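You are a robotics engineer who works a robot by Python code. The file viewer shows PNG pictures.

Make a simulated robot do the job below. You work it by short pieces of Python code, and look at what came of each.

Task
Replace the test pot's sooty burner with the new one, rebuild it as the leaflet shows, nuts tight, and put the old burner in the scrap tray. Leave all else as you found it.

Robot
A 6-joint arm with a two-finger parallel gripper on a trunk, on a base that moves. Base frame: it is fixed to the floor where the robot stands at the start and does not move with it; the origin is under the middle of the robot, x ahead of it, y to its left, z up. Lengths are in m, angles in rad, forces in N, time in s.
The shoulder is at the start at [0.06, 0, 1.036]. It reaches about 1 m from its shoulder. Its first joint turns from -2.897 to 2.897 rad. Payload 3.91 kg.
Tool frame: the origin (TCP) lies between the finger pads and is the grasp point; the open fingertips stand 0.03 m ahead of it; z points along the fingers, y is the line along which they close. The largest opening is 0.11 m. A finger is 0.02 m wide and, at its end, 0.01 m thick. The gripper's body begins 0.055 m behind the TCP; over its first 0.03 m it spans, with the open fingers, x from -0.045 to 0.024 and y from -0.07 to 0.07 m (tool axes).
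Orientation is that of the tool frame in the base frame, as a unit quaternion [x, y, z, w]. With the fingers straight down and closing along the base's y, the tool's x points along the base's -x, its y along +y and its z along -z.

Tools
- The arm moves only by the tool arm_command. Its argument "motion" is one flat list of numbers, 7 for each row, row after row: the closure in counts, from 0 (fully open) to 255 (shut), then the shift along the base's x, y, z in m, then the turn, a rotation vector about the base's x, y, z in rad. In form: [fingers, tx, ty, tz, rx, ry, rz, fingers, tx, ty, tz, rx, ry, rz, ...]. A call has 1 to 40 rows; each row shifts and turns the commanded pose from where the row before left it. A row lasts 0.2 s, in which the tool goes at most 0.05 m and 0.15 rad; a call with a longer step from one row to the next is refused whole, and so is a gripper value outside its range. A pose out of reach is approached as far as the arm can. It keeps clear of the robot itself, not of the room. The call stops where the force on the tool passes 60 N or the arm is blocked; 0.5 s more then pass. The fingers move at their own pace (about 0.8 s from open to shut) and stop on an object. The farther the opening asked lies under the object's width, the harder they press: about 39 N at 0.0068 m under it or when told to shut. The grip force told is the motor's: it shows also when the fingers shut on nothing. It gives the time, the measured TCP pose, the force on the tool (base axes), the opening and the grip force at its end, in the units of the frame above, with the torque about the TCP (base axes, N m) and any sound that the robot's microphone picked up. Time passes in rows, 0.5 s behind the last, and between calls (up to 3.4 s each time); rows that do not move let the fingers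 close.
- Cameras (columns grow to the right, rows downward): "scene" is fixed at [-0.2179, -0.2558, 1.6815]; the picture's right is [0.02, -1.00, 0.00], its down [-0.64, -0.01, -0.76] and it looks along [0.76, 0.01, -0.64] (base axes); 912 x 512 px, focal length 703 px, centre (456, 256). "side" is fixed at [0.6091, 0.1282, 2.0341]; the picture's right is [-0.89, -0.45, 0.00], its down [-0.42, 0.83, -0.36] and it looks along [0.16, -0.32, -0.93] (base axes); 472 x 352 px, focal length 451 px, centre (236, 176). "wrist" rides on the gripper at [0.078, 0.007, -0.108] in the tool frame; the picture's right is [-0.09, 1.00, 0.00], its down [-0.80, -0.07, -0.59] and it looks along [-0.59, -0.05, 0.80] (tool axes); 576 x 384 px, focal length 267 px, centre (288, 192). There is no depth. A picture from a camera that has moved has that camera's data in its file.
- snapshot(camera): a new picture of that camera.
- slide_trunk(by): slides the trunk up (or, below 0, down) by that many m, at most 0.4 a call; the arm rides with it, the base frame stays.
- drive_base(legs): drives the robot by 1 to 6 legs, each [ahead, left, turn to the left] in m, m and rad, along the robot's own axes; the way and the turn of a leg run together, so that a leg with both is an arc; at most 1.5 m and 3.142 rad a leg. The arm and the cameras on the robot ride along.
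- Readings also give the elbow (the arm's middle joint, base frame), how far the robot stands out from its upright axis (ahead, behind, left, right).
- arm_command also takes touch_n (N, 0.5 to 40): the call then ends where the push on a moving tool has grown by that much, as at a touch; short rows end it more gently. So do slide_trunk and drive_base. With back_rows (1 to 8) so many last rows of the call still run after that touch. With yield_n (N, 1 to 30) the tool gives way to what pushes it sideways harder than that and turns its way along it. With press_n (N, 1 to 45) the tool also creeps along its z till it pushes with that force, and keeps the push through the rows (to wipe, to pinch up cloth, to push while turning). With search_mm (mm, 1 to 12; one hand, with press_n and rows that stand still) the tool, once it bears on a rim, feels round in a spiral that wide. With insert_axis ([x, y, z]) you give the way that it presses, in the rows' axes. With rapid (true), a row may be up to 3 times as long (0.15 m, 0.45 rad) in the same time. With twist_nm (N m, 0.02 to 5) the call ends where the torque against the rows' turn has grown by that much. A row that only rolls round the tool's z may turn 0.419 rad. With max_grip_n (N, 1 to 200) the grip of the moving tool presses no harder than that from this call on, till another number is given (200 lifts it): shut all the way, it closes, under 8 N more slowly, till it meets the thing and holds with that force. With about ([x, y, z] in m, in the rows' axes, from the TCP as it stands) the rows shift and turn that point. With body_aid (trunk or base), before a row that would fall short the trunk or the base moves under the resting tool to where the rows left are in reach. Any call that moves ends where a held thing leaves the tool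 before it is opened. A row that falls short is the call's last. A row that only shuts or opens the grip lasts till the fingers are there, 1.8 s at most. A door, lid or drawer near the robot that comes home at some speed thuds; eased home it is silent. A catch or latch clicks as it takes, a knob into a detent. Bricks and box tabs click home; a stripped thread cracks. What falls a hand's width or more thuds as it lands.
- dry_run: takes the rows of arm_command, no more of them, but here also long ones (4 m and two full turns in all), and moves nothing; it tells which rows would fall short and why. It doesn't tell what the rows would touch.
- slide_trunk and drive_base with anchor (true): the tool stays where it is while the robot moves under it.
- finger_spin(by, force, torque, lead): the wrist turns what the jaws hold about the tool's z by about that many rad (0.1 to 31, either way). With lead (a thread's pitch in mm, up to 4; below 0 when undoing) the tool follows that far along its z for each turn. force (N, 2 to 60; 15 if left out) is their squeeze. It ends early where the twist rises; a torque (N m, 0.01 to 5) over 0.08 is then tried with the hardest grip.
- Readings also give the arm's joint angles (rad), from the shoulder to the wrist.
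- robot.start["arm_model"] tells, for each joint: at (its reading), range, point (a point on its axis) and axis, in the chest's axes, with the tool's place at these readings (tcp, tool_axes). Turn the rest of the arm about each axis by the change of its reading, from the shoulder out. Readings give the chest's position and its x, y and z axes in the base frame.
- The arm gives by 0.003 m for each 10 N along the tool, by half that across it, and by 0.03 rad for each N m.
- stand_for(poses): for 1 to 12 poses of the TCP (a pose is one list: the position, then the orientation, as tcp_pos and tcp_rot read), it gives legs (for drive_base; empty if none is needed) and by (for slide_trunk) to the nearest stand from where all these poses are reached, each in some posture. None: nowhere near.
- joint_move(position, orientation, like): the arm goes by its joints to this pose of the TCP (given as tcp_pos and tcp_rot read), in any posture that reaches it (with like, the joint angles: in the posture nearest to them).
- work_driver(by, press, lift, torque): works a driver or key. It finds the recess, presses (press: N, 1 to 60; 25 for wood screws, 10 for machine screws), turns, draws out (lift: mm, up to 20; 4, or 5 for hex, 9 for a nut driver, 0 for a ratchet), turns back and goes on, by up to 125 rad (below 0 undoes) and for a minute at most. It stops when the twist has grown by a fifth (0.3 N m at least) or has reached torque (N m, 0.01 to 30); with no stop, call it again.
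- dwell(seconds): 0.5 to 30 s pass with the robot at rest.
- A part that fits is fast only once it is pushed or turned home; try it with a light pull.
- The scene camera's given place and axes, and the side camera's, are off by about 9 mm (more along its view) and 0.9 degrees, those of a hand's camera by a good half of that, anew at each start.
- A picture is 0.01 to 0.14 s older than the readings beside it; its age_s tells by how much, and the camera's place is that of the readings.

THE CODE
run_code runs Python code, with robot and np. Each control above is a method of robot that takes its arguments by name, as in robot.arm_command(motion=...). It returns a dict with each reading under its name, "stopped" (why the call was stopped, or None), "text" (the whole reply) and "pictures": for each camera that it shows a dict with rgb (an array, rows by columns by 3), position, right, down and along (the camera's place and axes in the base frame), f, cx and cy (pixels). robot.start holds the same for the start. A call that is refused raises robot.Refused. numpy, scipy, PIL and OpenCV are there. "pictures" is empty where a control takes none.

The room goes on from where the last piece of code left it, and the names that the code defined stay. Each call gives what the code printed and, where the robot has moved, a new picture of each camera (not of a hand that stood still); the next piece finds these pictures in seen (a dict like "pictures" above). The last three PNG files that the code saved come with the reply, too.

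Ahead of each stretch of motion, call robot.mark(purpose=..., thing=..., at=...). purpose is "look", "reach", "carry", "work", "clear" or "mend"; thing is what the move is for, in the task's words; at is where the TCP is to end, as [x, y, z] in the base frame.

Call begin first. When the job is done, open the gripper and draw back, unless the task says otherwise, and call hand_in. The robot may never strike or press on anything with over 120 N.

Request:
begin()

```text
The code runs in /workdir/runs/start0.
time: 0.0
tcp_pos: [0.4313, 0.083, 1.1105]
tcp_rot: [0.0, 1.0, 0.001, 0.0]
ft_force: [0.0, -0.4, -0.8]
wrist_torque: [0.01, -0.03, 0.0]
grip_width: 0.11
gripper_force: 0.1
joint angles: [-0.391, 0.216, 0.0, 1.648, 0.0, 1.279, 0.391]
elbow: [0.0967, 0.0164, 1.4661]
trunk travel left (down, up): [-0.451, 0.089]
robot x, y, heading: [0.0023, -0.0011, -0.004]
stands out: [0.478, 0.28, 0.28, 0.28]
chest position: [-0.0002, 0.0009, 1.0358]
chest axes: [[1.0, 0.0, -0.0004], [0.0, 1.0, -0.0003], [0.0004, 0.0003, 1.0]]
at 0 s; pictures: scene, wrist, side
```

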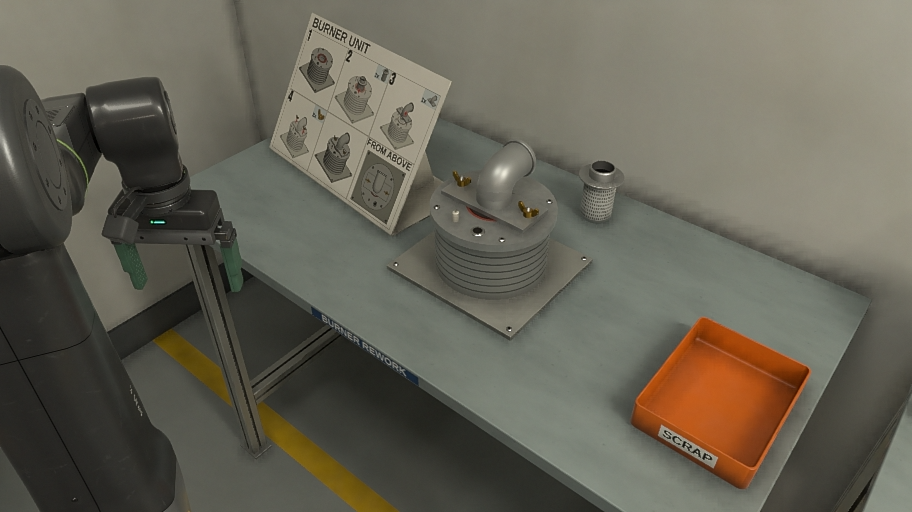

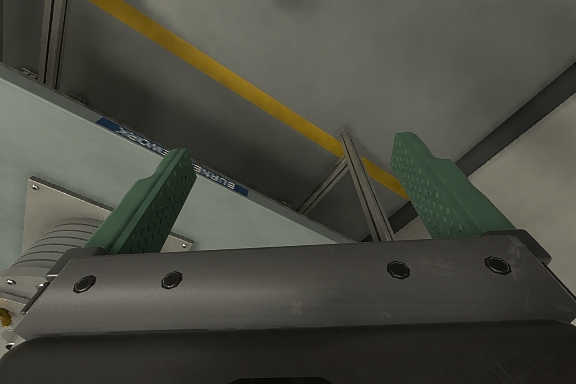

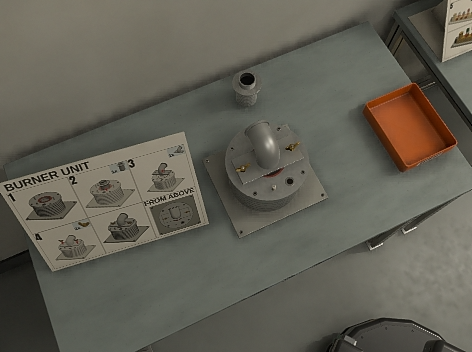

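```python
from PIL import Image
import cv2, json
print(robot.start.keys())
for k,v in robot.start.items():
    if k not in('pictures',): print(k, v)
P=robot.start['pictures']
for c,p in P.items():
    print(c,{k:(v if k!='rgb' else v.shape) for k,v in p.items()})
def crop(p,box,s,name):
    im=Image.fromarray(p['rgb'] if isinstance(p,dict) else p).crop(box)
    im=im.resize((int(im.width*s),int(im.height*s)),Image.LANCZOS); im.save(name)
crop(P['scene'],(260,0,470,240),5,'a.png')
crop(P['scene'],(380,120,640,345),5,'b.png')
crop(P['side'],(0,120,220,280),5,'c.png')
```

```text
dict_keys(['stopped', 'text', 'time', 'tcp_pos', 'tcp_rot', 'ft_force', 'wrist_torque', 'grip_width', 'gripper_force', 'joint angles', 'elbow', 'trunk travel left (down, up)', 'robot x, y, heading', 'stands out', 'chest position', 'chest axes', 'pictures', 'arm_model'])
stopped None
text time: 0.0
tcp_pos: [0.4313, 0.083, 1.1105]
tcp_rot: [0.0, 1.0, 0.001, 0.0]
ft_force: [0.0, -0.4, -0.8]
wrist_torque: [0.01, -0.03, 0.0]
grip_width: 0.11
gripper_force: 0.1
joint angles: [-0.391, 0.216, 0.0, 1.648, 0.0, 1.279, 0.391]
elbow: [0.0967, 0.0164, 1.4661]
trunk travel left (down, up): [-0.451, 0.089]
robot x, y, heading: [0.0023, -0.0011, -0.004]
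stands out: [0.478, 0.28, 0.28, 0.28]
chest position: [-0.0002, 0.0009, 1.0358]
chest axes: [[1.0, 0.0, -0.0004], [0.0, 1.0, -0.0003], [0.0004, 0.0003, 1.0]]
time 0.0
tcp_pos [0.4313, 0.083, 1.1105]
tcp_rot [0.0, 1.0, 0.001, 0.0]
ft_force [0.0, -0.4, -0.8]
wrist_torque [0.01, -0.03, 0.0]
grip_width 0.11
gripper_force 0.1
joint angles [-0.391, 0.216, 0.0, 1.648, 0.0, 1.279, 0.391]
elbow [0.0967, 0.0164, 1.4661]
trunk travel left (down, up) [-0.451, 0.089]
robot x, y, heading [0.0023, -0.0011, -0.004]
stands out [0.478, 0.28, 0.28, 0.28]
chest position [-0.0002, 0.0009, 1.0358]
chest axes [[1.0, 0.0, -0.0004], [0.0, 1.0, -0.0003], [0.0004, 0.0003, 1.0]]
arm_model {'at': [-0.3913, 0.21607, 0.0, 1.64707, 0.0, 1.27845, 0.39113], 'range': [[-2.86234, 2.86234], [-1.46608, 2.05949], [0.0, 0.0], [0.03491, 2.6529], [-2.86234, 2.86234], [-2.00713, 2.00713], [-3.00197, 3.00197]], 'point': [[0.0596, -0.0002, -0.1799], [0.0596, -0.0003, 0.0001], [0.0851, 0.0102, 0.1262], [0.0995, 0.0161, 0.4309], [0.1882, 0.0527, 0.3499], [0.4297, 0.0819, 0.2794], [0.4297, 0.082, 0.2094]], 'axis': [[0.0004, 0.0003, -1.0], [-0.3813, 0.9244, 0.0001], [0.0, 0.0, 0.0], [-0.3813, 0.9244, 0.0001], [0.8853, 0.3652, -0.2877], [-0.3813, 0.9244, 0.0001], [0.0004, 0.0003, -1.0]], 'slides': [False, False, False, False, False, False, False], 'tcp': [0.4298, 0.082, 0.0744], 'tool_axes': [[-1.0, -0.0001, -0.0004], [-0.0001, 1.0, 0.0003], [0.0004, 0.0003, -1.0]]}
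scene {'position': array([-0.2179, -0.2558,  1.6815]), 'right': array([ 0.0162, -0.9999,  0.    ]), 'down': array([-0.6442, -0.0104, -0.7648]), 'along': array([ 0.7647,  0.0124, -0.6442]), 'f': 703.4, 'cx': 456.0, 'cy': 256.0, 'age_s': 0.111, 'rgb': (512, 912, 3)}
wrist {'position': array([0.3544, 0.0897, 1.2183]), 'right': array([8.87e-02, 9.96e-01, 5.00e-04]), 'down': array([ 0.7996, -0.0715,  0.5963]), 'along': array([ 0.594 , -0.0525, -0.8028]), 'f': 267.3, 'cx': 288.0, 'cy': 192.0, 'age_s': 0.123, 'rgb': (384, 576, 3)}
side {'position': array([0.6091, 0.1282, 2.0341]), 'right': array([-0.8915, -0.453 ,  0.    ]), 'down': array([-0.4228,  0.8322, -0.3587]), 'along': array([ 0.1625, -0.3198, -0.9334]), 'f': 451.4, 'cx': 236.0, 'cy': 176.0, 'age_s': 0.122, 'rgb': (352, 472, 3)}
at 0 s; pictures: a.png, b.png, c.png
```

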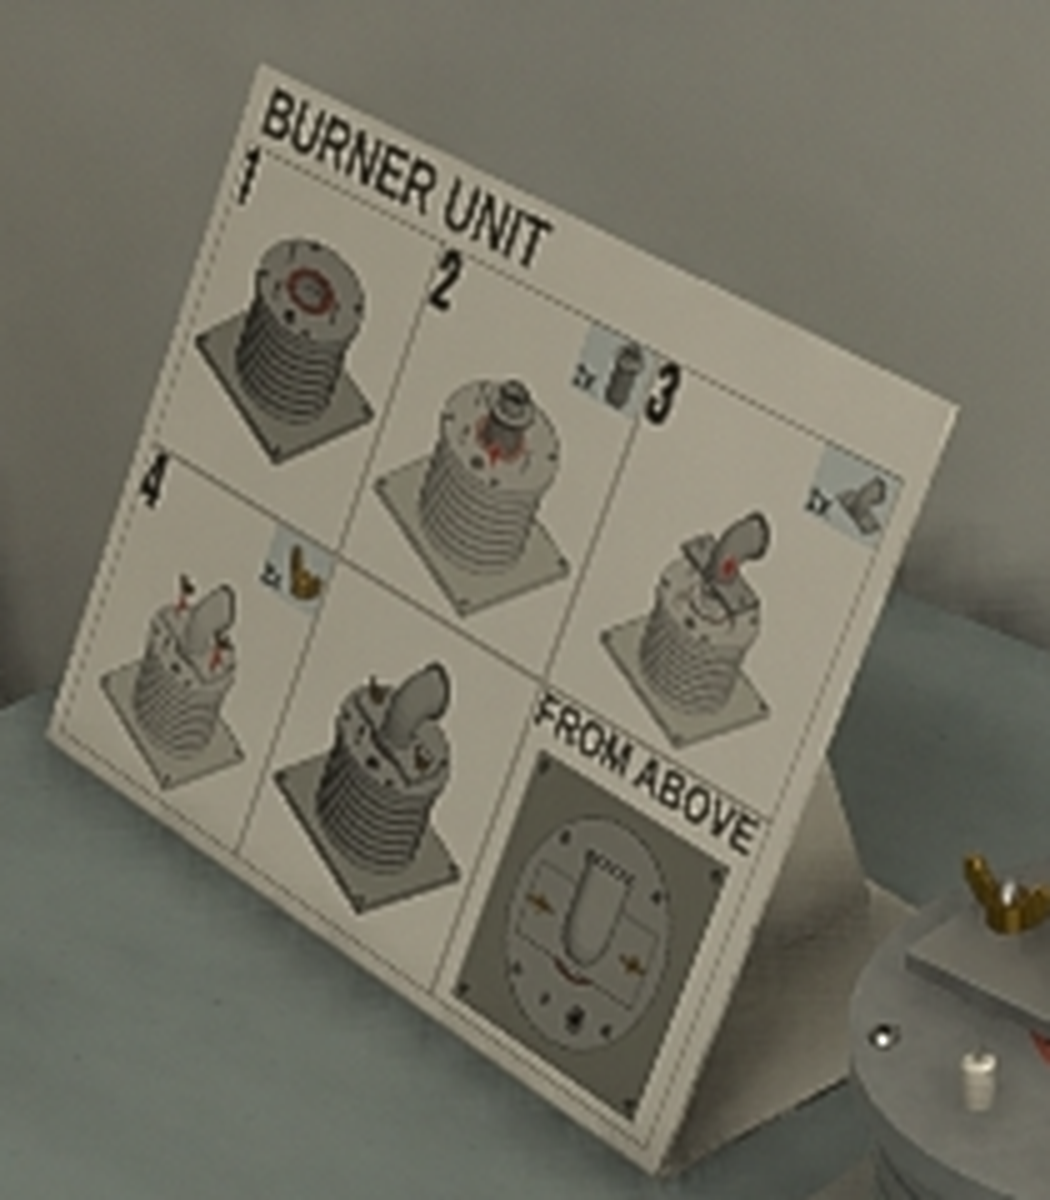

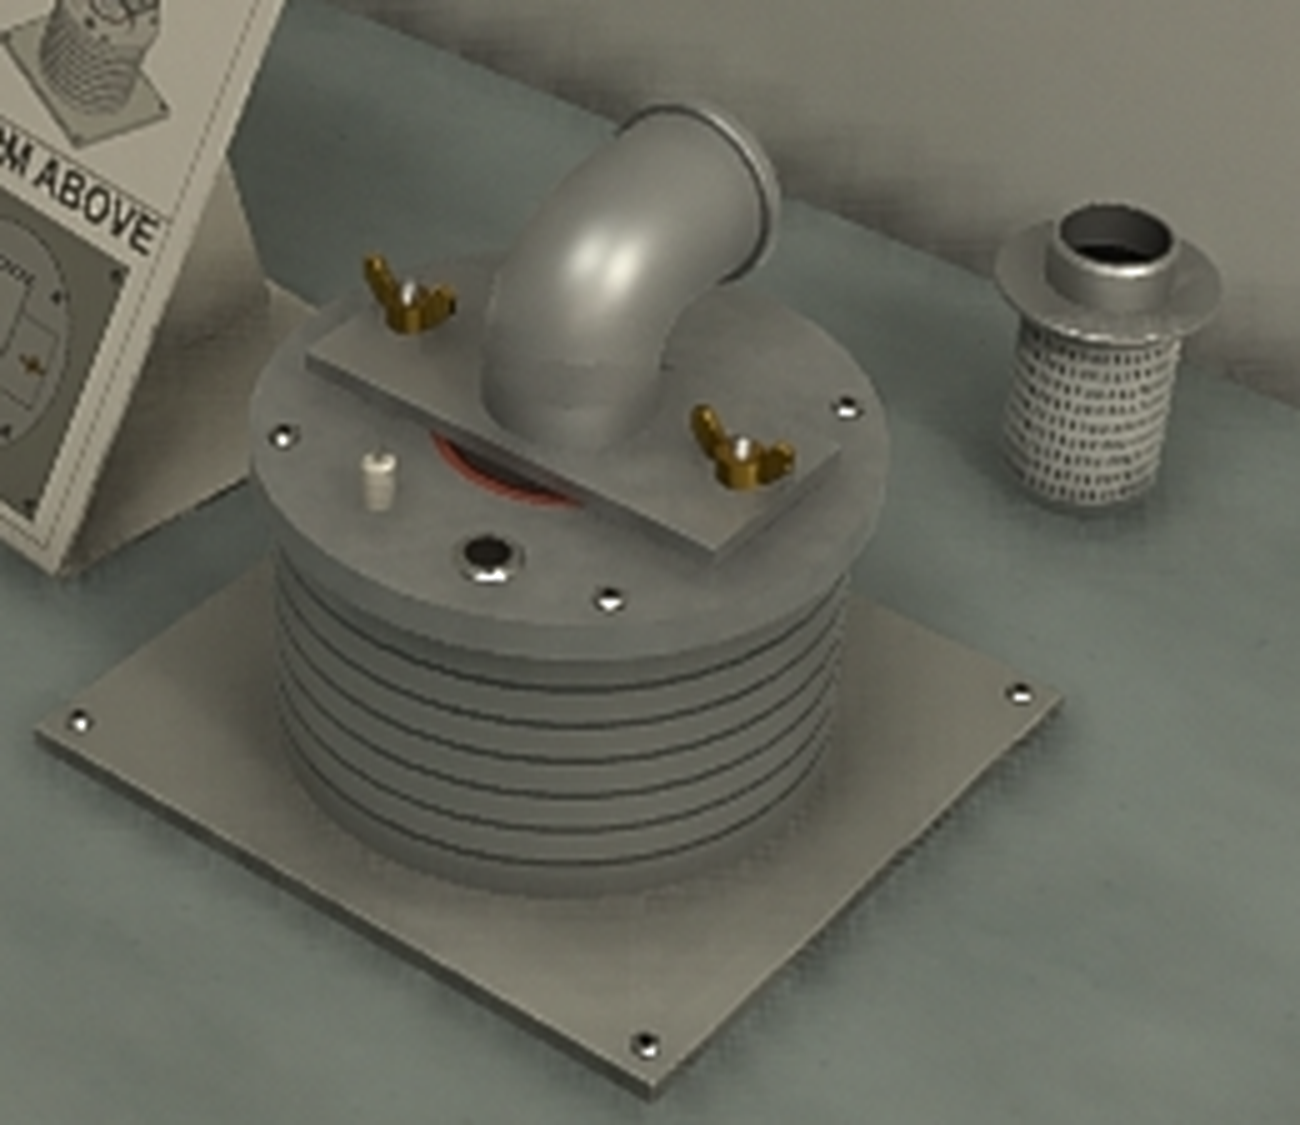

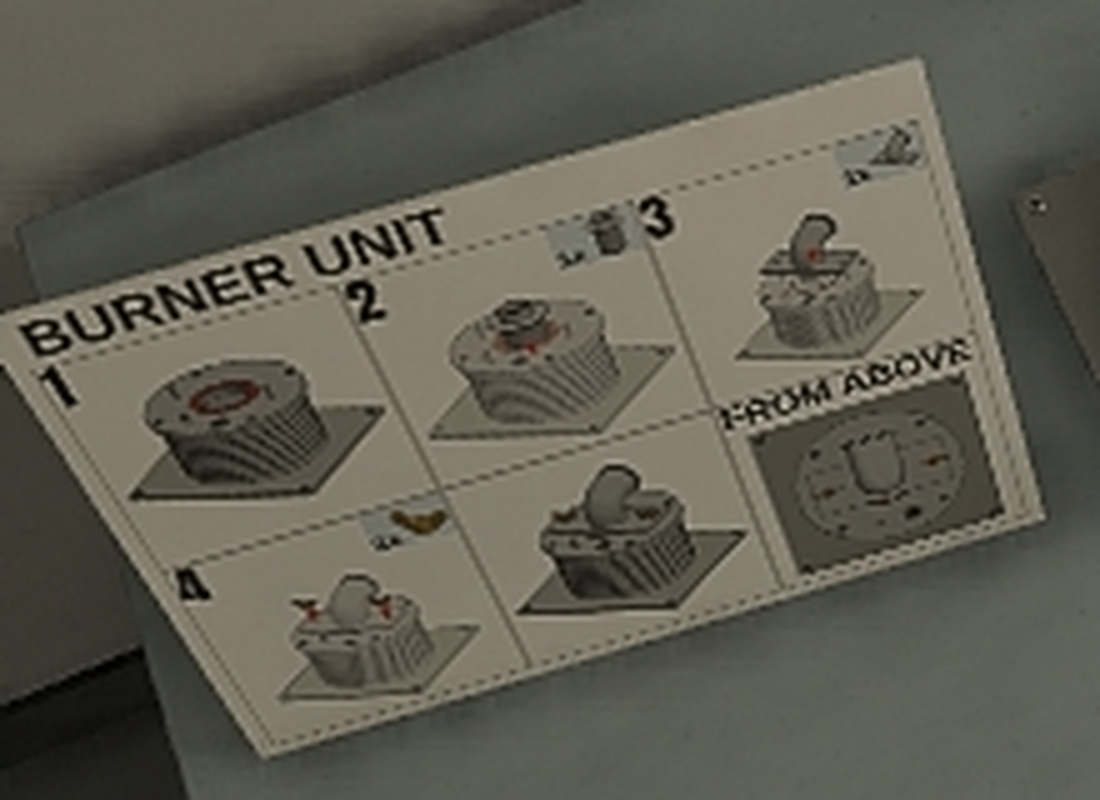

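```python
def avg(cam,n=8):
    ps=[robot.snapshot(camera=cam)['pictures'][cam] for i in range(n)]
    p=dict(ps[-1]); p['rgb']=np.clip(np.mean([q['rgb'].astype(float) for q in ps],0)+.5,0,255).astype(np.uint8); return p
S0=avg('scene'); D0=avg('side')
src=np.float32([[260+262/5,65/5],[260+958/5,405/5],[260+657/5,1175/5],[260+47/5,737/5]])-0.5
H=cv2.getPerspectiveTransform(src,np.float32([[0,0],[1400,0],[1400,1100],[0,1100]]))
Image.fromarray(cv2.warpPerspective(S0['rgb'],H,(1400,1100),flags=cv2.INTER_CUBIC)).save('a.png')
crop(D0,(195,60,345,245),7,'b.png')
crop(S0,(420,130,570,260),8,'c.png')
```

```text
at 0 s; pictures: a.png, b.png, c.png
```

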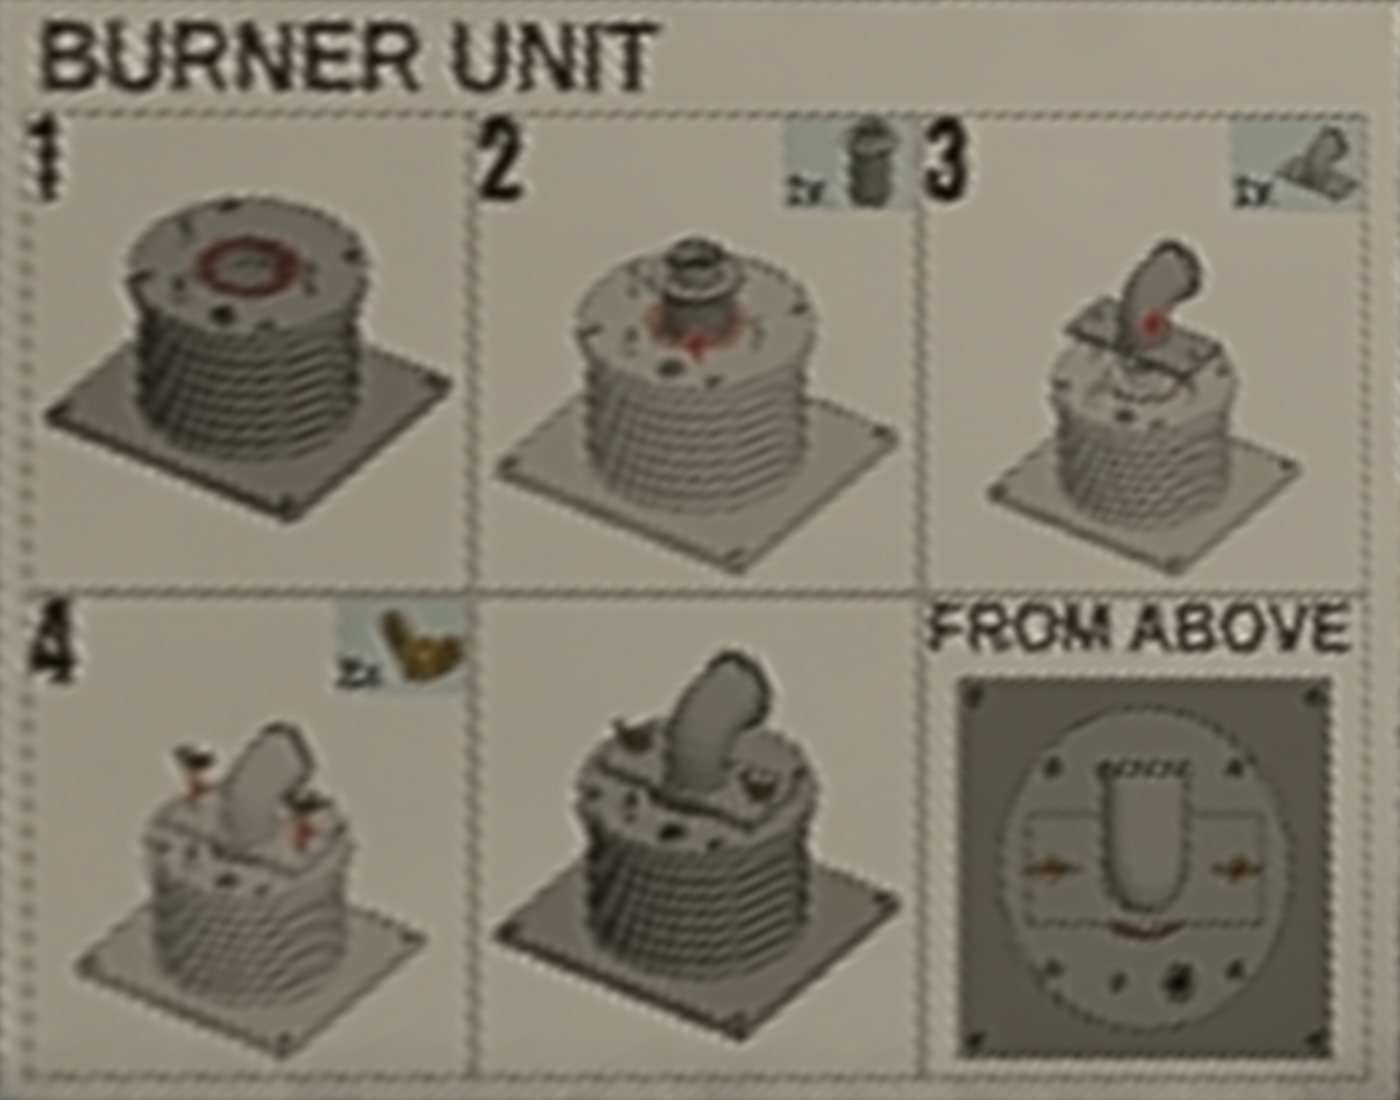

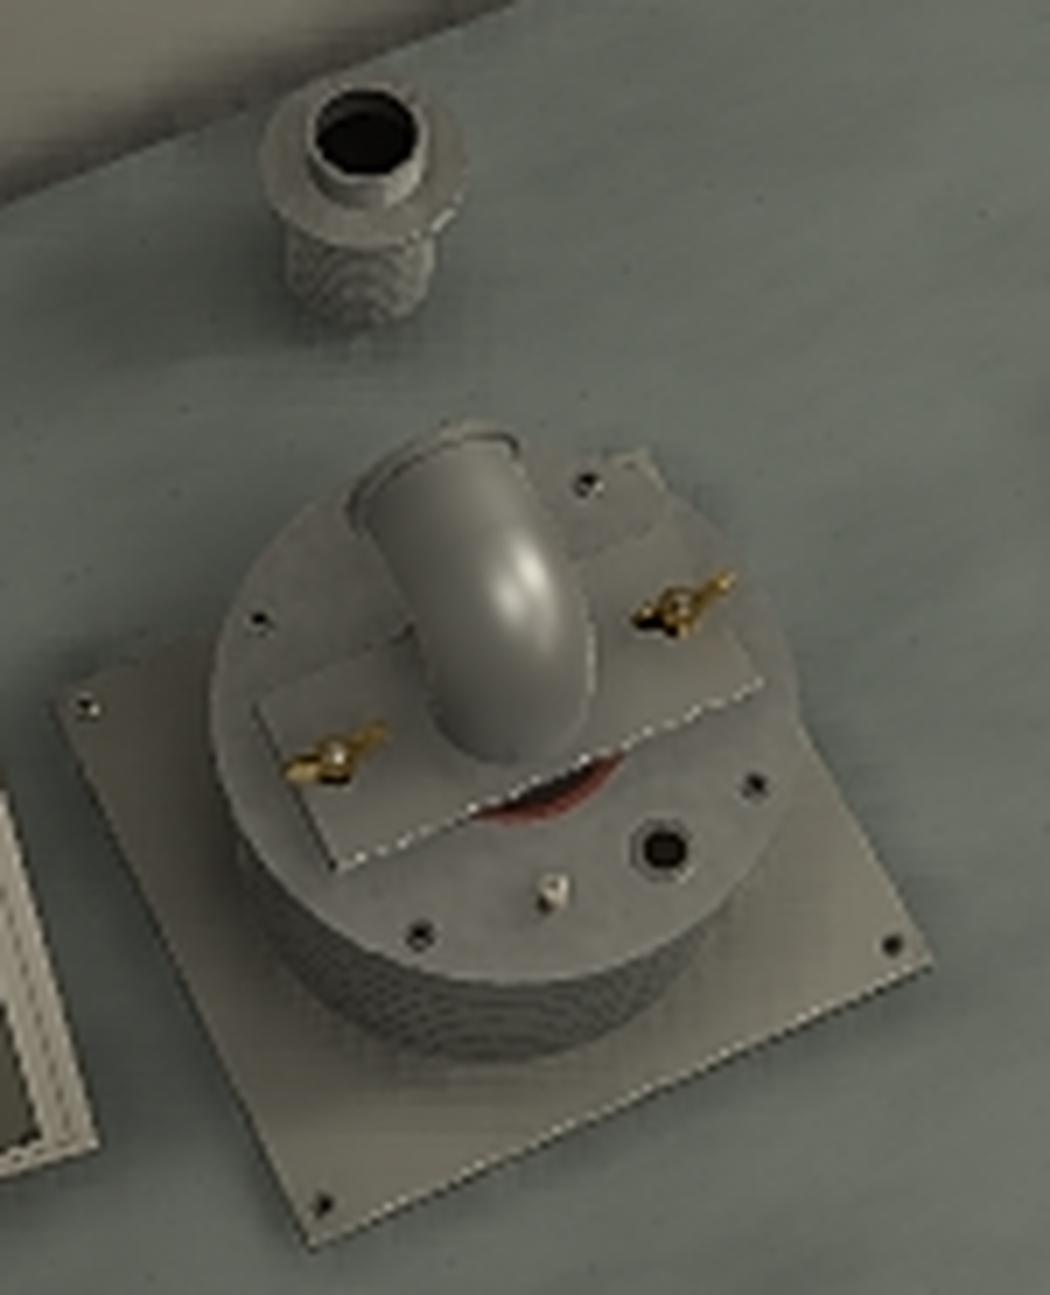

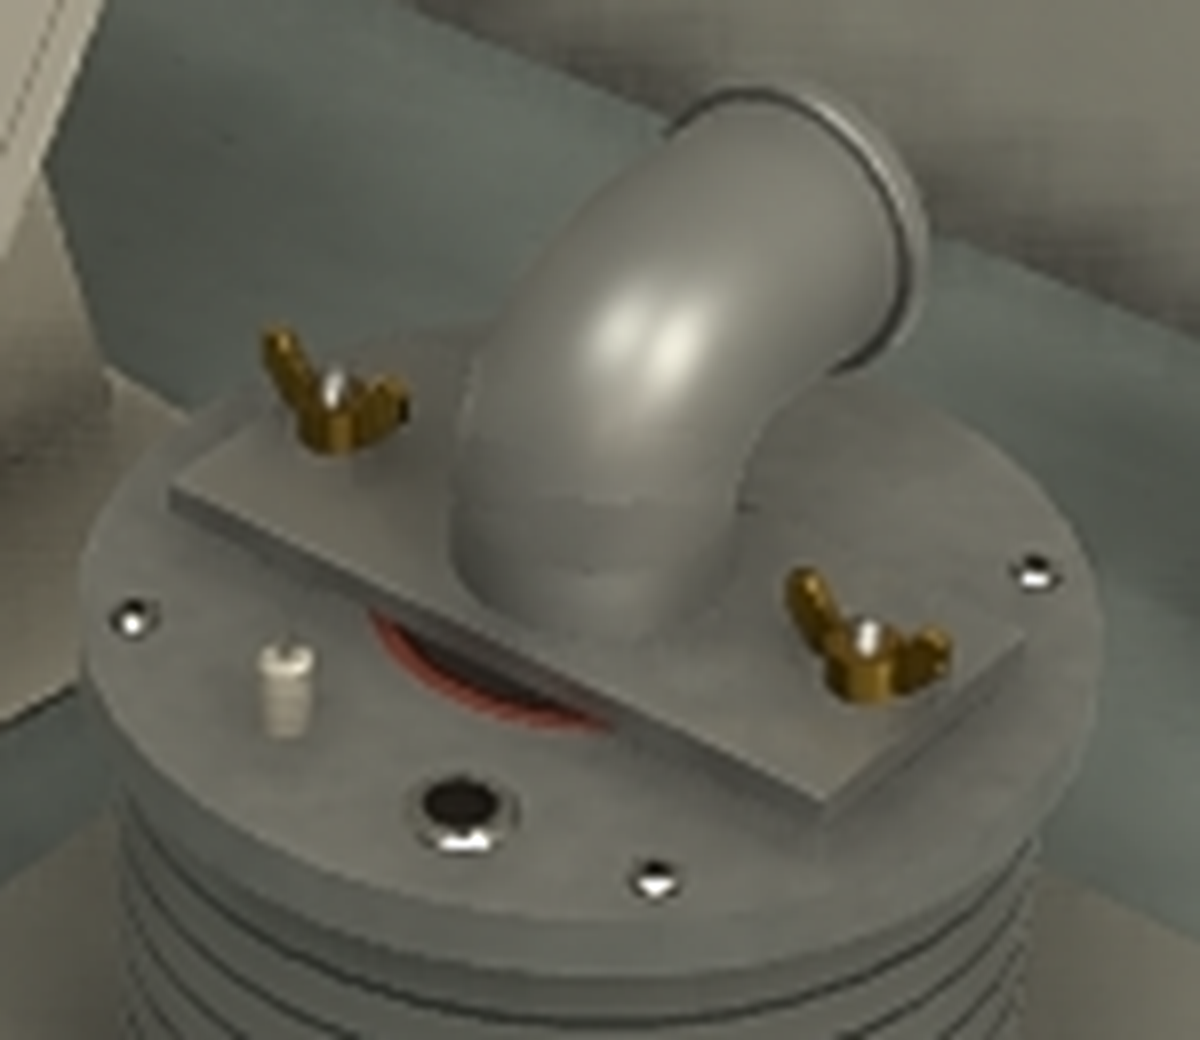

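```python
from scipy.spatial.transform import Rotation as R
from scipy.optimize import least_squares
np.set_printoptions(precision=4,suppress=True,linewidth=150)
def ray(p,u,v):
    d=np.array(p['along'])+np.array(p['right'])*(u-p['cx'])/p['f']+np.array(p['down'])*(v-p['cy'])/p['f']
    return np.array(p['position'],float),d/np.linalg.norm(d)
def proj(p,X):
    d=np.array(X)-np.array(p['position']); z=d@np.array(p['along'])
    return np.stack([p['cx']+p['f']*(d@np.array(p['right']))/z,p['cy']+p['f']*(d@np.array(p['down']))/z],-1)
def tri(obs):
    A=np.zeros((3,3));b=np.zeros(3);rs=[ray(p,*uv) for p,uv in obs]
    for o,d in rs:
        M=np.eye(3)-np.outer(d,d);A+=M;b+=M@o
    X=np.linalg.solve(A,b)
    return X,np.array([np.linalg.norm(np.cross(X-o,d)) for o,d in rs])
def onz(p,uv,z):
    o,d=ray(p,*uv); return o+d*(z-o[2])/d[2]
sc=lambda x,y:(420+x/8,130+y/8); sb=lambda x,y:(380+x/5,120+y/5); sd=lambda x,y:(195+x/7,60+y/7)
pairs={
'studL':(sc(336,376),sd(337,752)),'studR':(sc(868,626),sd(680,601)),
'scrFL':(sc(133,612),sd(420,933)),'scrFR':(sc(655,872),sd(756,783)),'scrBR':(sc(1036,566),sd(587,482)),
'glass':(sc(461,803),sd(664,849)),'ign':(sc(287,655),sd(553,885)),
'plFL':(sc(170,486),sd(337,868)),'plFR':(sc(822,800),sd(763,683)),
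'baseFL':(sb(79,717),sd(322,1203)),'baseFR':(sb(646,1040),sd(892,943)),'baseBR':(sb(1020,690),sd(630,466)),
'bcFL':(sb(35,730),sd(311,1247)),'bcFR':(sb(652,1085),sd(932,963)),
'newtop':(sb(1115,236),sd(367,130)),
'trayBL':((702,318),(364.5,104)),'trayBR':((811,368),(416,82)),'trayFL':((635,402),(406,166)),'trayFR':((751,470),(458,142)),
'leafTR':((260+958/5,405/5),(920/5,120+58/5)),'leafBR':((260+657/5,1175/5),(1044/5,120+518/5)),'leafBL':((260+47/5,737/5),(268/5,120+758/5)),
'tabBR':((871,299),(367,21))}
T0={}
for k,(a,b) in pairs.items():
    X,e=tri([(S0,a),(D0,b)]);T0[k]=X;print(k,X,e)
d=T0['studR']-T0['studL'];print(np.linalg.norm(d),np.degrees(np.arctan2(d[1],d[0])))
d=T0['baseFR']-T0['baseFL'];print(np.linalg.norm(d),np.degrees(np.arctan2(d[1],d[0])))
d=T0['baseBR']-T0['baseFR'];print(np.linalg.norm(d),np.degrees(np.arctan2(d[1],d[0])))
crop(S0,(80,60,280,310),5,'a.png');crop(D0,(0,0,472,352),3,'b.png');crop(P['wrist'],(0,0,576,384),2.5,'c.png')
```

```text
studL [ 0.7813 -0.2493  1.0149] [0.0005 0.0005]
studR [ 0.6989 -0.3575  1.0111] [0.0001 0.0001]
scrFL [ 0.7286 -0.2089  0.9917] [0.0007 0.0007]
scrFR [ 0.6472 -0.3146  0.9891] [0.0006 0.0006]
scrBR [ 0.7517 -0.3973  0.9884] [0.0005 0.0005]
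glass [ 0.6659 -0.2763  0.9911] [0.0005 0.0005]
ign [ 0.6938 -0.2411  1.0065] [0.0003 0.0003]
plFL [ 0.7642 -0.2153  0.9986] [0.0005 0.0005]
plFR [ 0.6603 -0.3475  0.9972] [0.0005 0.0005]
baseFL [ 0.7283 -0.135   0.8666] [0.0017 0.0017]
baseFR [ 0.5769 -0.3301  0.8621] [0.0015 0.0015]
baseBR [ 0.7555 -0.473   0.8612] [0.0021 0.0021]
bcFL [ 0.7248 -0.1191  0.8631] [0.0013 0.0013]
bcFR [ 0.5597 -0.3311  0.859 ] [0.0011 0.0011]
newtop [ 0.8989 -0.5123  0.9613] [0.0002 0.0002]
trayBL [ 0.5779 -0.6328  0.8877] [0.0002 0.0002]
trayBR [ 0.47   -0.7634  0.8962] [0.001 0.001]
trayFL [ 0.4068 -0.4973  0.893 ] [0.0017 0.0017]
trayFR [ 0.3016 -0.6289  0.8931] [0.0041 0.0041]
leafTR [ 0.9213 -0.2284  1.1216] [0.0014 0.0014]
leafBR [ 0.8162 -0.1184  0.8607] [0.0008 0.0008]
leafBL [1.1083 0.1743 0.8702] [0.0006 0.0006]
tabBR [ 0.6816 -0.9631  0.8353] [0.0006 0.0006]
0.13601625033208928 -127.28645132375091
0.24693967876833048 -127.80789566855186
0.228750862297579 -38.676656038996775
at 0 s; pictures: a.png, b.png, c.png
```

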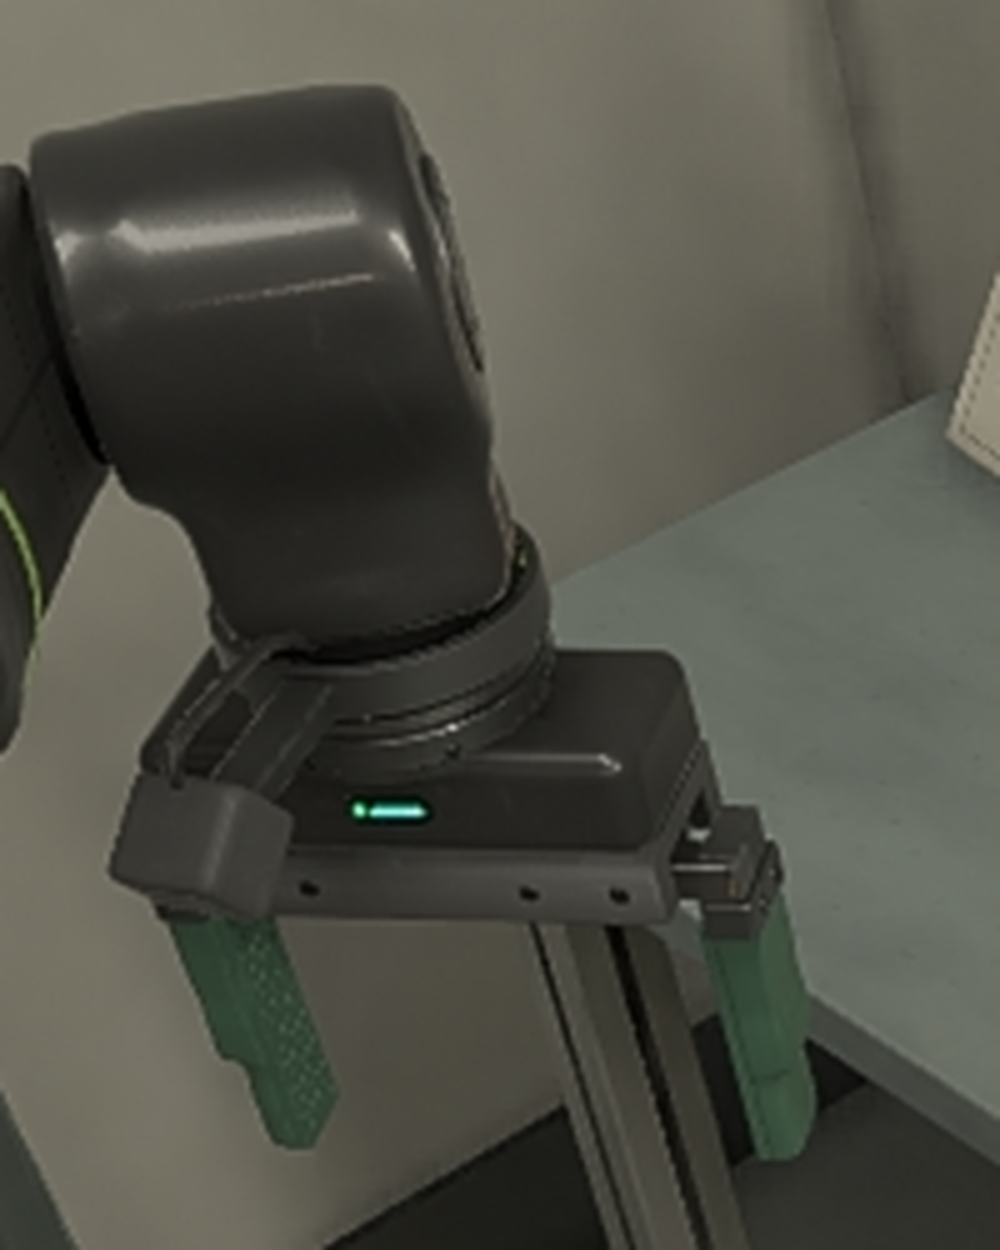

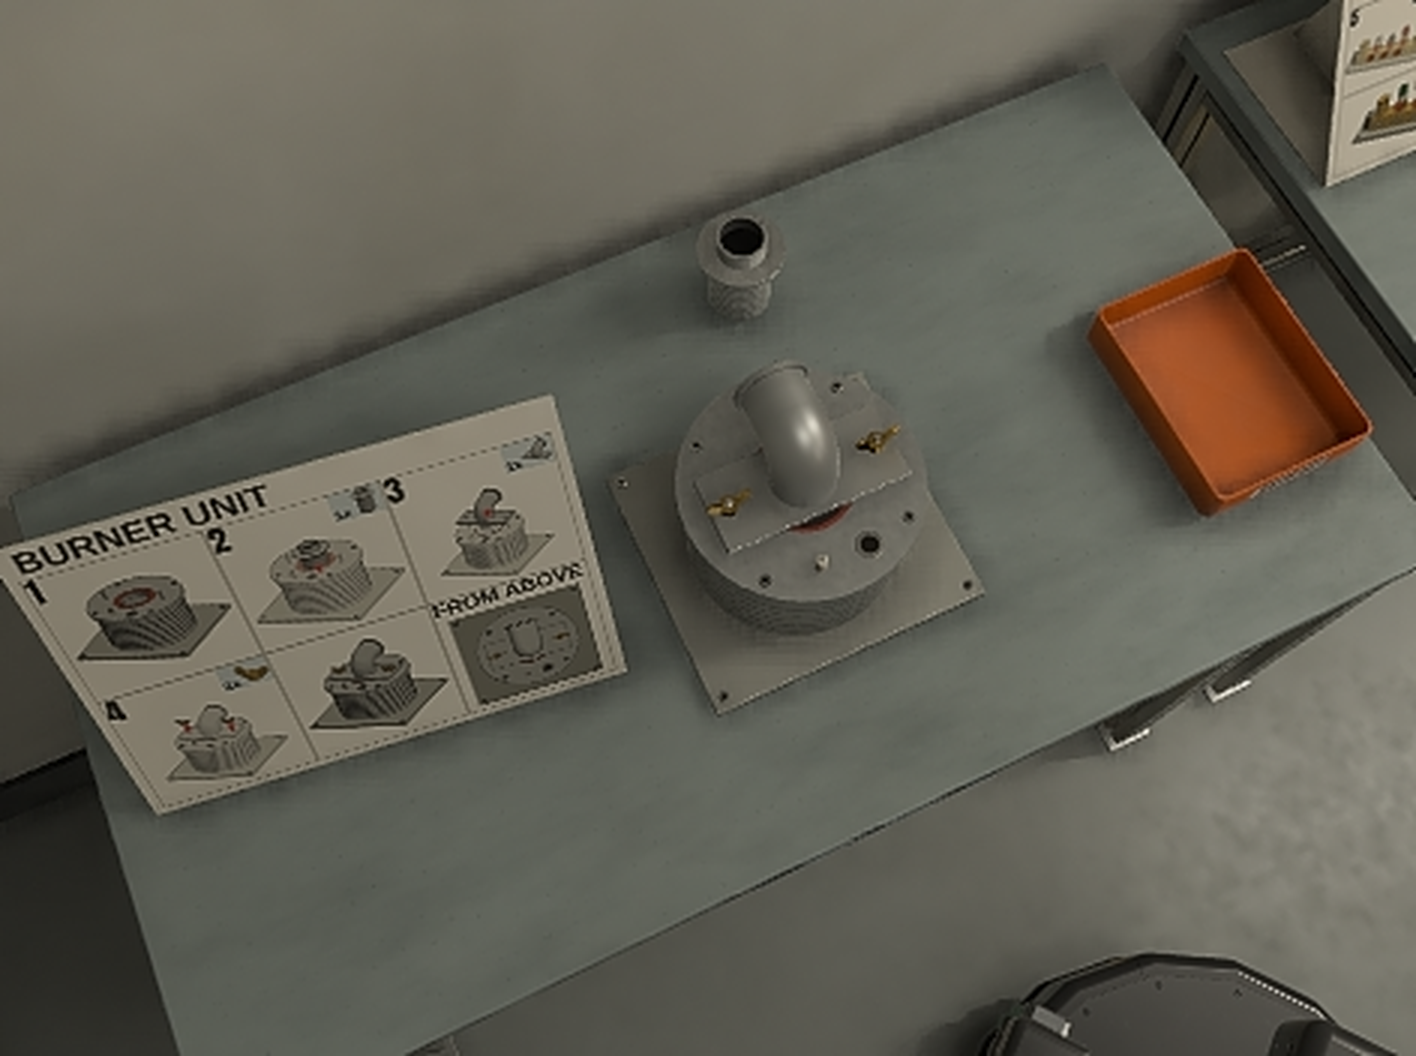

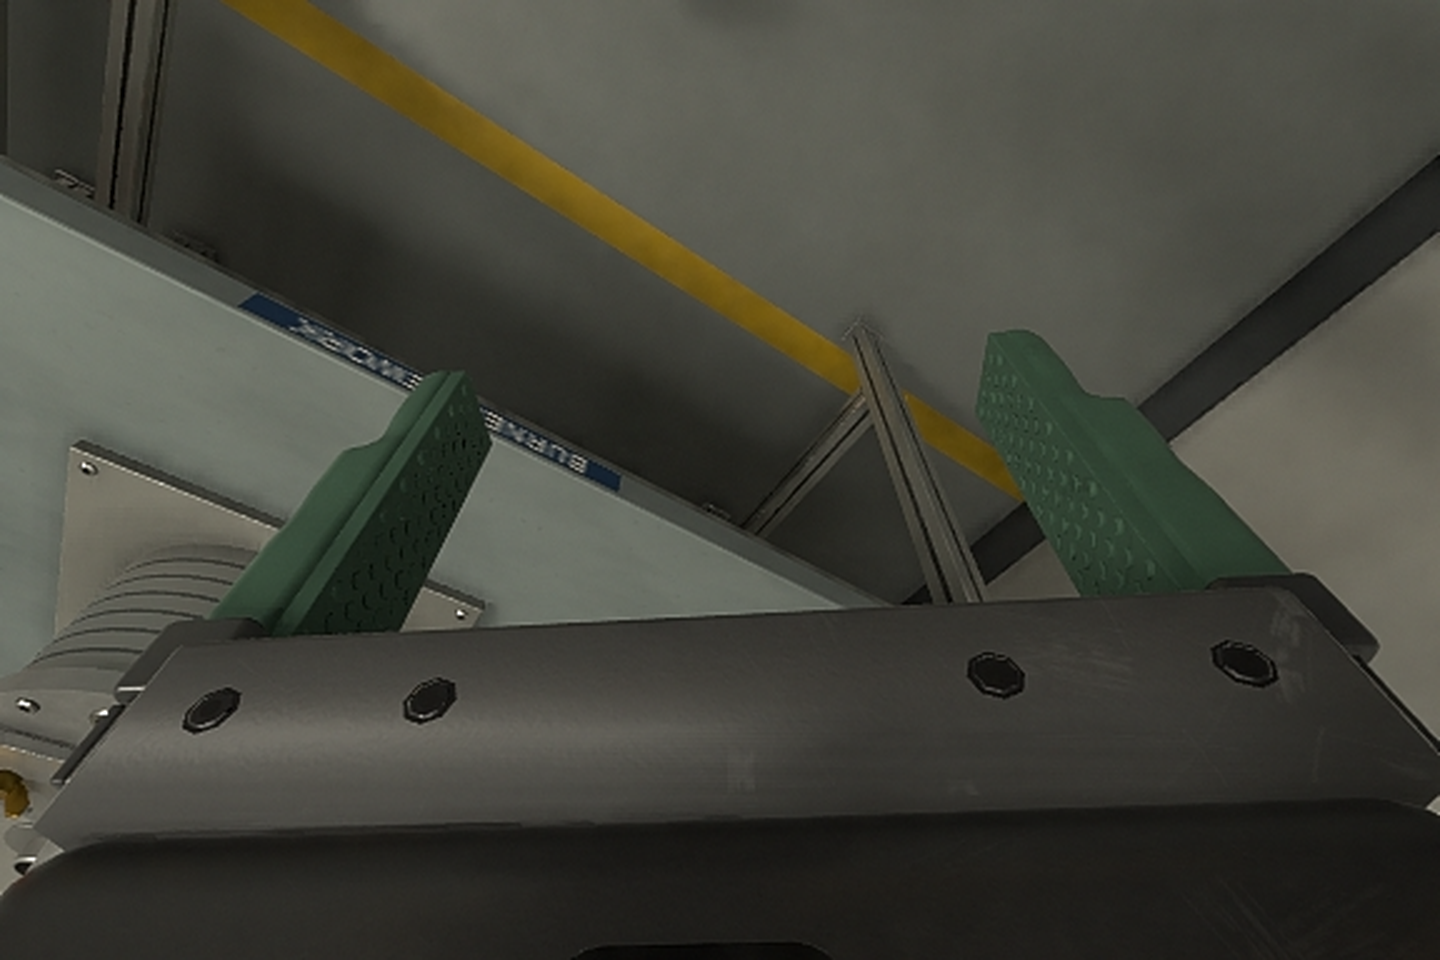

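```python
a=np.radians(-38);U=np.array([np.cos(a),np.sin(a),0]);V=np.array([-np.sin(a),np.cos(a),0])
uv=lambda X:np.array([X@U,X@V,X[2]])
for p,px in [(S0,(312,306)),(S0,(419,376)),(S0,(620,508)),(D0,(471,191)),(D0,(306,270)),(D0,(140,350)),(P['wrist'],(95,123)),(P['wrist'],(248,196))]:
    print('edge',uv(onz(p,px,0.855)))
for p,px in [(S0,(258,452)),(D0,(375,246)),(D0,(409,230)),(S0,(380,505)),(S0,(165,340)),(P['wrist'],(344,131))]:
    print('floor',uv(onz(p,px,0.0)))
for k in T0: print(k,uv(T0[k]))
from scipy.ndimage import map_coordinates, gaussian_filter
def edgepts(p,a,b,n=30,w=6,ch=None):
    g=p['rgb'].astype(float); g=g.mean(2) if ch is None else g@np.array(ch)
    g=gaussian_filter(g,0.7)
    a=np.array(a,float);b=np.array(b,float);t=(b-a)/np.linalg.norm(b-a);nn=np.array([-t[1],t[0]]);out=[];offs=[]
    for s in np.linspace(0,1,n):
        c=a+(b-a)*s;ds=np.arange(-w,w,.05)
        pr=np.mean([map_coordinates(g,[(c[1]+k*t[1]+ds*nn[1])-.5,(c[0]+k*t[0]+ds*nn[0])-.5],order=3,mode='nearest') for k in (-2,-1,0,1,2)],0)
        i=np.argmax(np.abs(np.gradient(pr)));out.append(c+ds[i]*nn);offs.append(ds[i])
    return np.array(out),np.array(offs)
print(edgepts(D0,(8,163),(362,23),20,6,[-1,.5,.5])[1])
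print(edgepts(S0,(445,121),(865,296),20,6,[-1,.5,.5])[1])
print(edgepts(S0,(250,265),(620,508),20,5)[1])
print(edgepts(P['wrist'],(2,76),(330,240),20,6)[1])
def quat(yaw): return (R.from_euler('z',yaw)*R.from_quat([0,1,0,0])).as_quat()
q=list(quat(a))
poses=[[0.78,-0.249,1.03]+q,[0.70,-0.357,1.03]+q,[0.90,-0.512,0.965]+q,[0.90,-0.512,1.12]+q,[0.44,-0.63,0.97]+q,[0.74,-0.3,1.17]+q]
print(robot.stand_for(poses=poses))
```

```text
edge [0.4953 0.3872 0.855 ]
edge [0.494 0.147 0.855]
edge [ 0.4916 -0.197   0.855 ]
edge [ 0.4962 -0.2853  0.855 ]
edge [0.4983 0.2303 0.855 ]
edge [0.4991 0.6885 0.855 ]
edge [0.4968 0.1392 0.855 ]
edge [0.4948 0.3828 0.855 ]
floor [0.5318 0.8151 0.    ]
floor [ 0.5314 -0.2841  0.    ]
floor [ 0.5291 -0.4653  0.    ]
floor [0.6283 0.4386 0.    ]
floor [0.6148 1.3882 0.    ]
floor [0.5261 0.8089 0.    ]
studL [0.7692 0.2845 1.0149]
studR [0.7709 0.1486 1.0111]
scrFL [0.7028 0.2839 0.9917]
scrFR [0.7037 0.1506 0.9891]
scrBR [0.8369 0.1497 0.9884]
glass [0.6949 0.1922 0.9911]
ign [0.6951 0.2371 1.0065]
plFL [0.7348 0.3008 0.9986]
plFR [0.7343 0.1327 0.9972]
baseFL [0.657  0.342  0.8666]
baseFR [0.6578 0.0951 0.8621]
baseBR [0.8866 0.0924 0.8612]
bcFL [0.6445 0.3524 0.8631]
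bcFR [0.6449 0.0837 0.859 ]
newtop [1.0238 0.1497 0.9613]
trayBL [ 0.845  -0.1429  0.8877]
trayBR [ 0.8403 -0.3122  0.8962]
trayFL [ 0.6267 -0.1415  0.893 ]
trayFR [ 0.6249 -0.3099  0.8931]
leafTR [0.8666 0.3873 1.1216]
leafBR [0.716  0.4092 0.8607]
leafBL [0.7661 0.8197 0.8702]
tabBR [ 1.13   -0.3393  0.8353]
[-0.   -0.3   0.05  0.2   0.1  -0.3  -0.1   0.15  0.25 -0.05  0.2   0.2   4.8  -0.2   0.35  0.05  0.3   0.45  0.25  0.35]
[-0.6  -0.65 -0.45 -4.    3.35 -0.2  -0.5   2.55 -0.55 -0.25 -0.2  -0.45 -0.5  -0.05 -0.25 -0.25  0.2   0.15  0.35  0.4 ]
[-0.75 -0.65 -0.55 -0.4   0.05  0.25  0.2   0.4   0.55  0.35  0.5   0.6   0.6   0.8   0.85  1.    1.15  1.1   1.35  1.45]
[ 2.45  2.2   1.95  1.85  1.75  1.5   1.35  1.25 -1.55  0.05 -6.   -6.   -0.25 -0.5  -0.1  -0.1  -0.25 -0.35 -0.55  4.45]
{'stopped': None, 'text': 'legs: [[0.45, -0.225, 0.0]]\nby: -0.1', 'legs': [[0.45, -0.225, 0.0]], 'by': -0.1, 'pictures': {}}
at 0 s; pictures: scene, wrist, side
```

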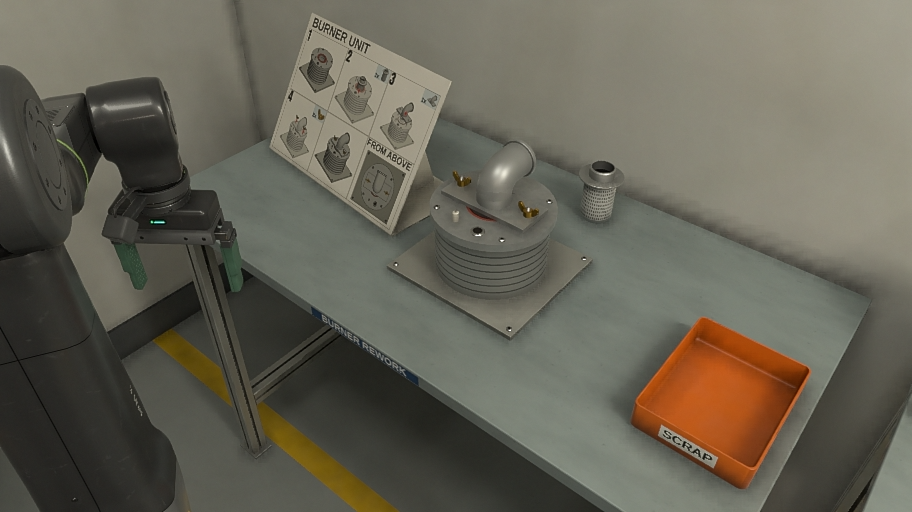

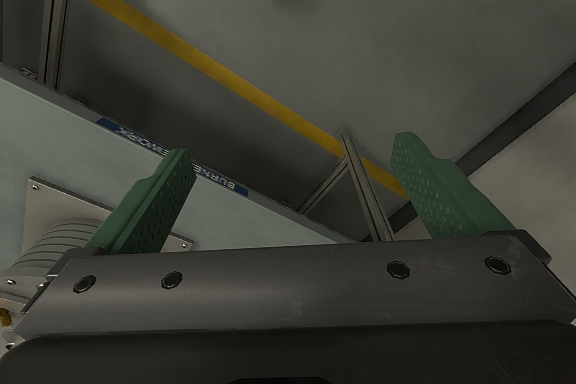

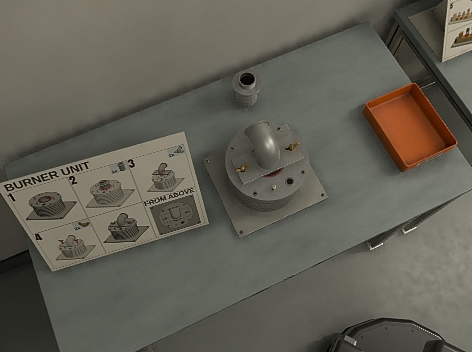

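```python
p0=np.array(robot.start['tcp_pos'])
for tgt in [(0.80,0,0.965),(0.82,0,0.965),(0.84,0,0.965),(0.80,0,1.03),(0.74,0,1.13),(0.55,0.13,1.03),(0.515,-0.375,0.97),(0.40,-0.15,0.885)]:
    print(tgt,robot.dry_run(motion=[0]+list(np.array(tgt)-p0)+[0,0,0])['text'])
```

```text
(0.8, 0, 0.965) every row is in reach
(0.82, 0, 0.965) every row is in reach
(0.84, 0, 0.965) every row is in reach
(0.8, 0, 1.03) every row is in reach
(0.74, 0, 1.13) every row is in reach
(0.55, 0.13, 1.03) every row is in reach
(0.515, -0.375, 0.97) every row is in reach
(0.4, -0.15, 0.885) every row is in reach
at 0 s; pictures: scene, wrist, side
```

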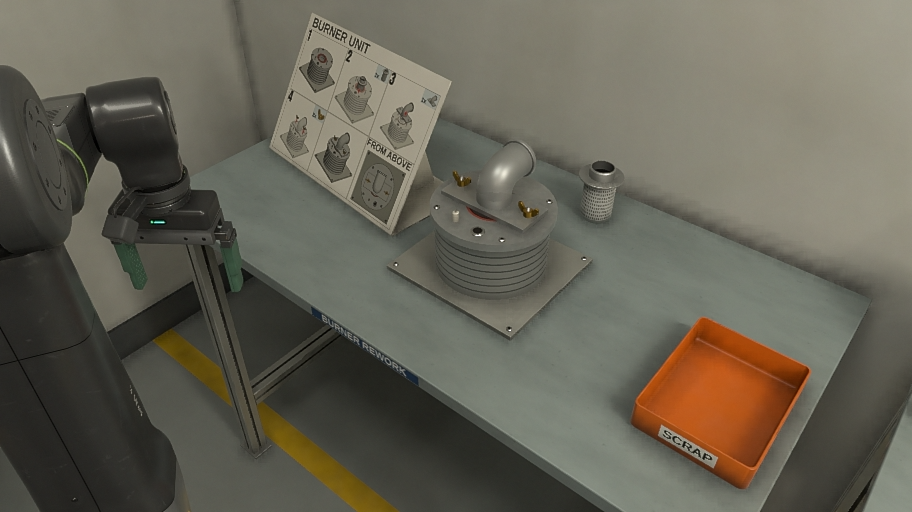

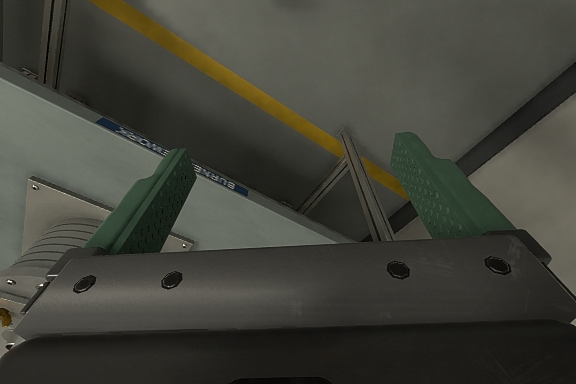

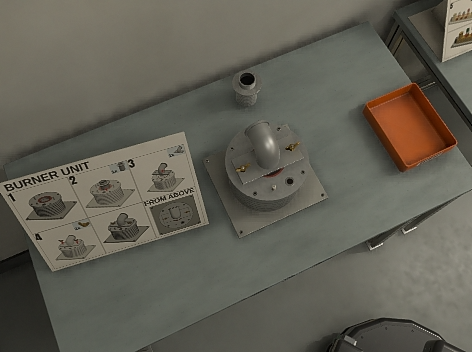

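```python
W0=avg('wrist'); W0['tcp']=np.array(robot.start['tcp_pos']);W0['rot']=np.array(robot.start['tcp_rot'])
D=0.208*U+0.13*V; w=a+0.002
leg=R.from_euler('z',-w/2).apply(D)/(np.sin(w/2)/(w/2))
end=D+0.431*U+0.083*V+[0,0,1.11]
robot.mark(purpose='reach',thing='wing nuts of the test pot',at=list(map(float,end)))
r=robot.drive_base(legs=[[float(leg[0]),float(leg[1]),float(w)]]);print(r['text']);print(uv(np.array(r['tcp_pos'])))
last=r
def views(n=6):
    out={c:avg(c,n) for c in('wrist','scene','side')}
    for p in out.values(): p['tcp']=np.array(last['tcp_pos']);p['rot']=np.array(last['tcp_rot']);p['w']=last['grip_width']
    return out
V1=views()
crop(V1['wrist'],(100,60,500,280),3.5,'a.png');crop(V1['scene'],(330,60,600,300),4.5,'b.png')
```

```text
time: 2.2
tcp_pos: [0.6258, -0.2199, 1.1102]
tcp_rot: [0.323, 0.946, 0.0, 0.0]
ft_force: [0.5, 0.1, -0.7]
wrist_torque: [0.01, 0.03, 0.02]
grip_width: 0.11
gripper_force: 0.0
joint angles: [-0.393, 0.215, 0.0, 1.648, 0.0, 1.279, 0.391]
elbow: [0.3244, -0.0698, 1.4663]
trunk travel left (down, up): [-0.451, 0.089]
robot x, y, heading: [0.2341, -0.0245, -0.656]
stands out: [0.477, 0.28, 0.28, 0.28]
chest position: [0.2347, -0.0206, 1.0358]
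chest axes: [[0.7906, -0.6123, 0.0], [0.6123, 0.7906, -0.0003], [0.0001, 0.0002, 1.0]]
[0.6285 0.212  1.1102]
at 2 s; pictures: scene, wrist, side, a.png, b.png
```

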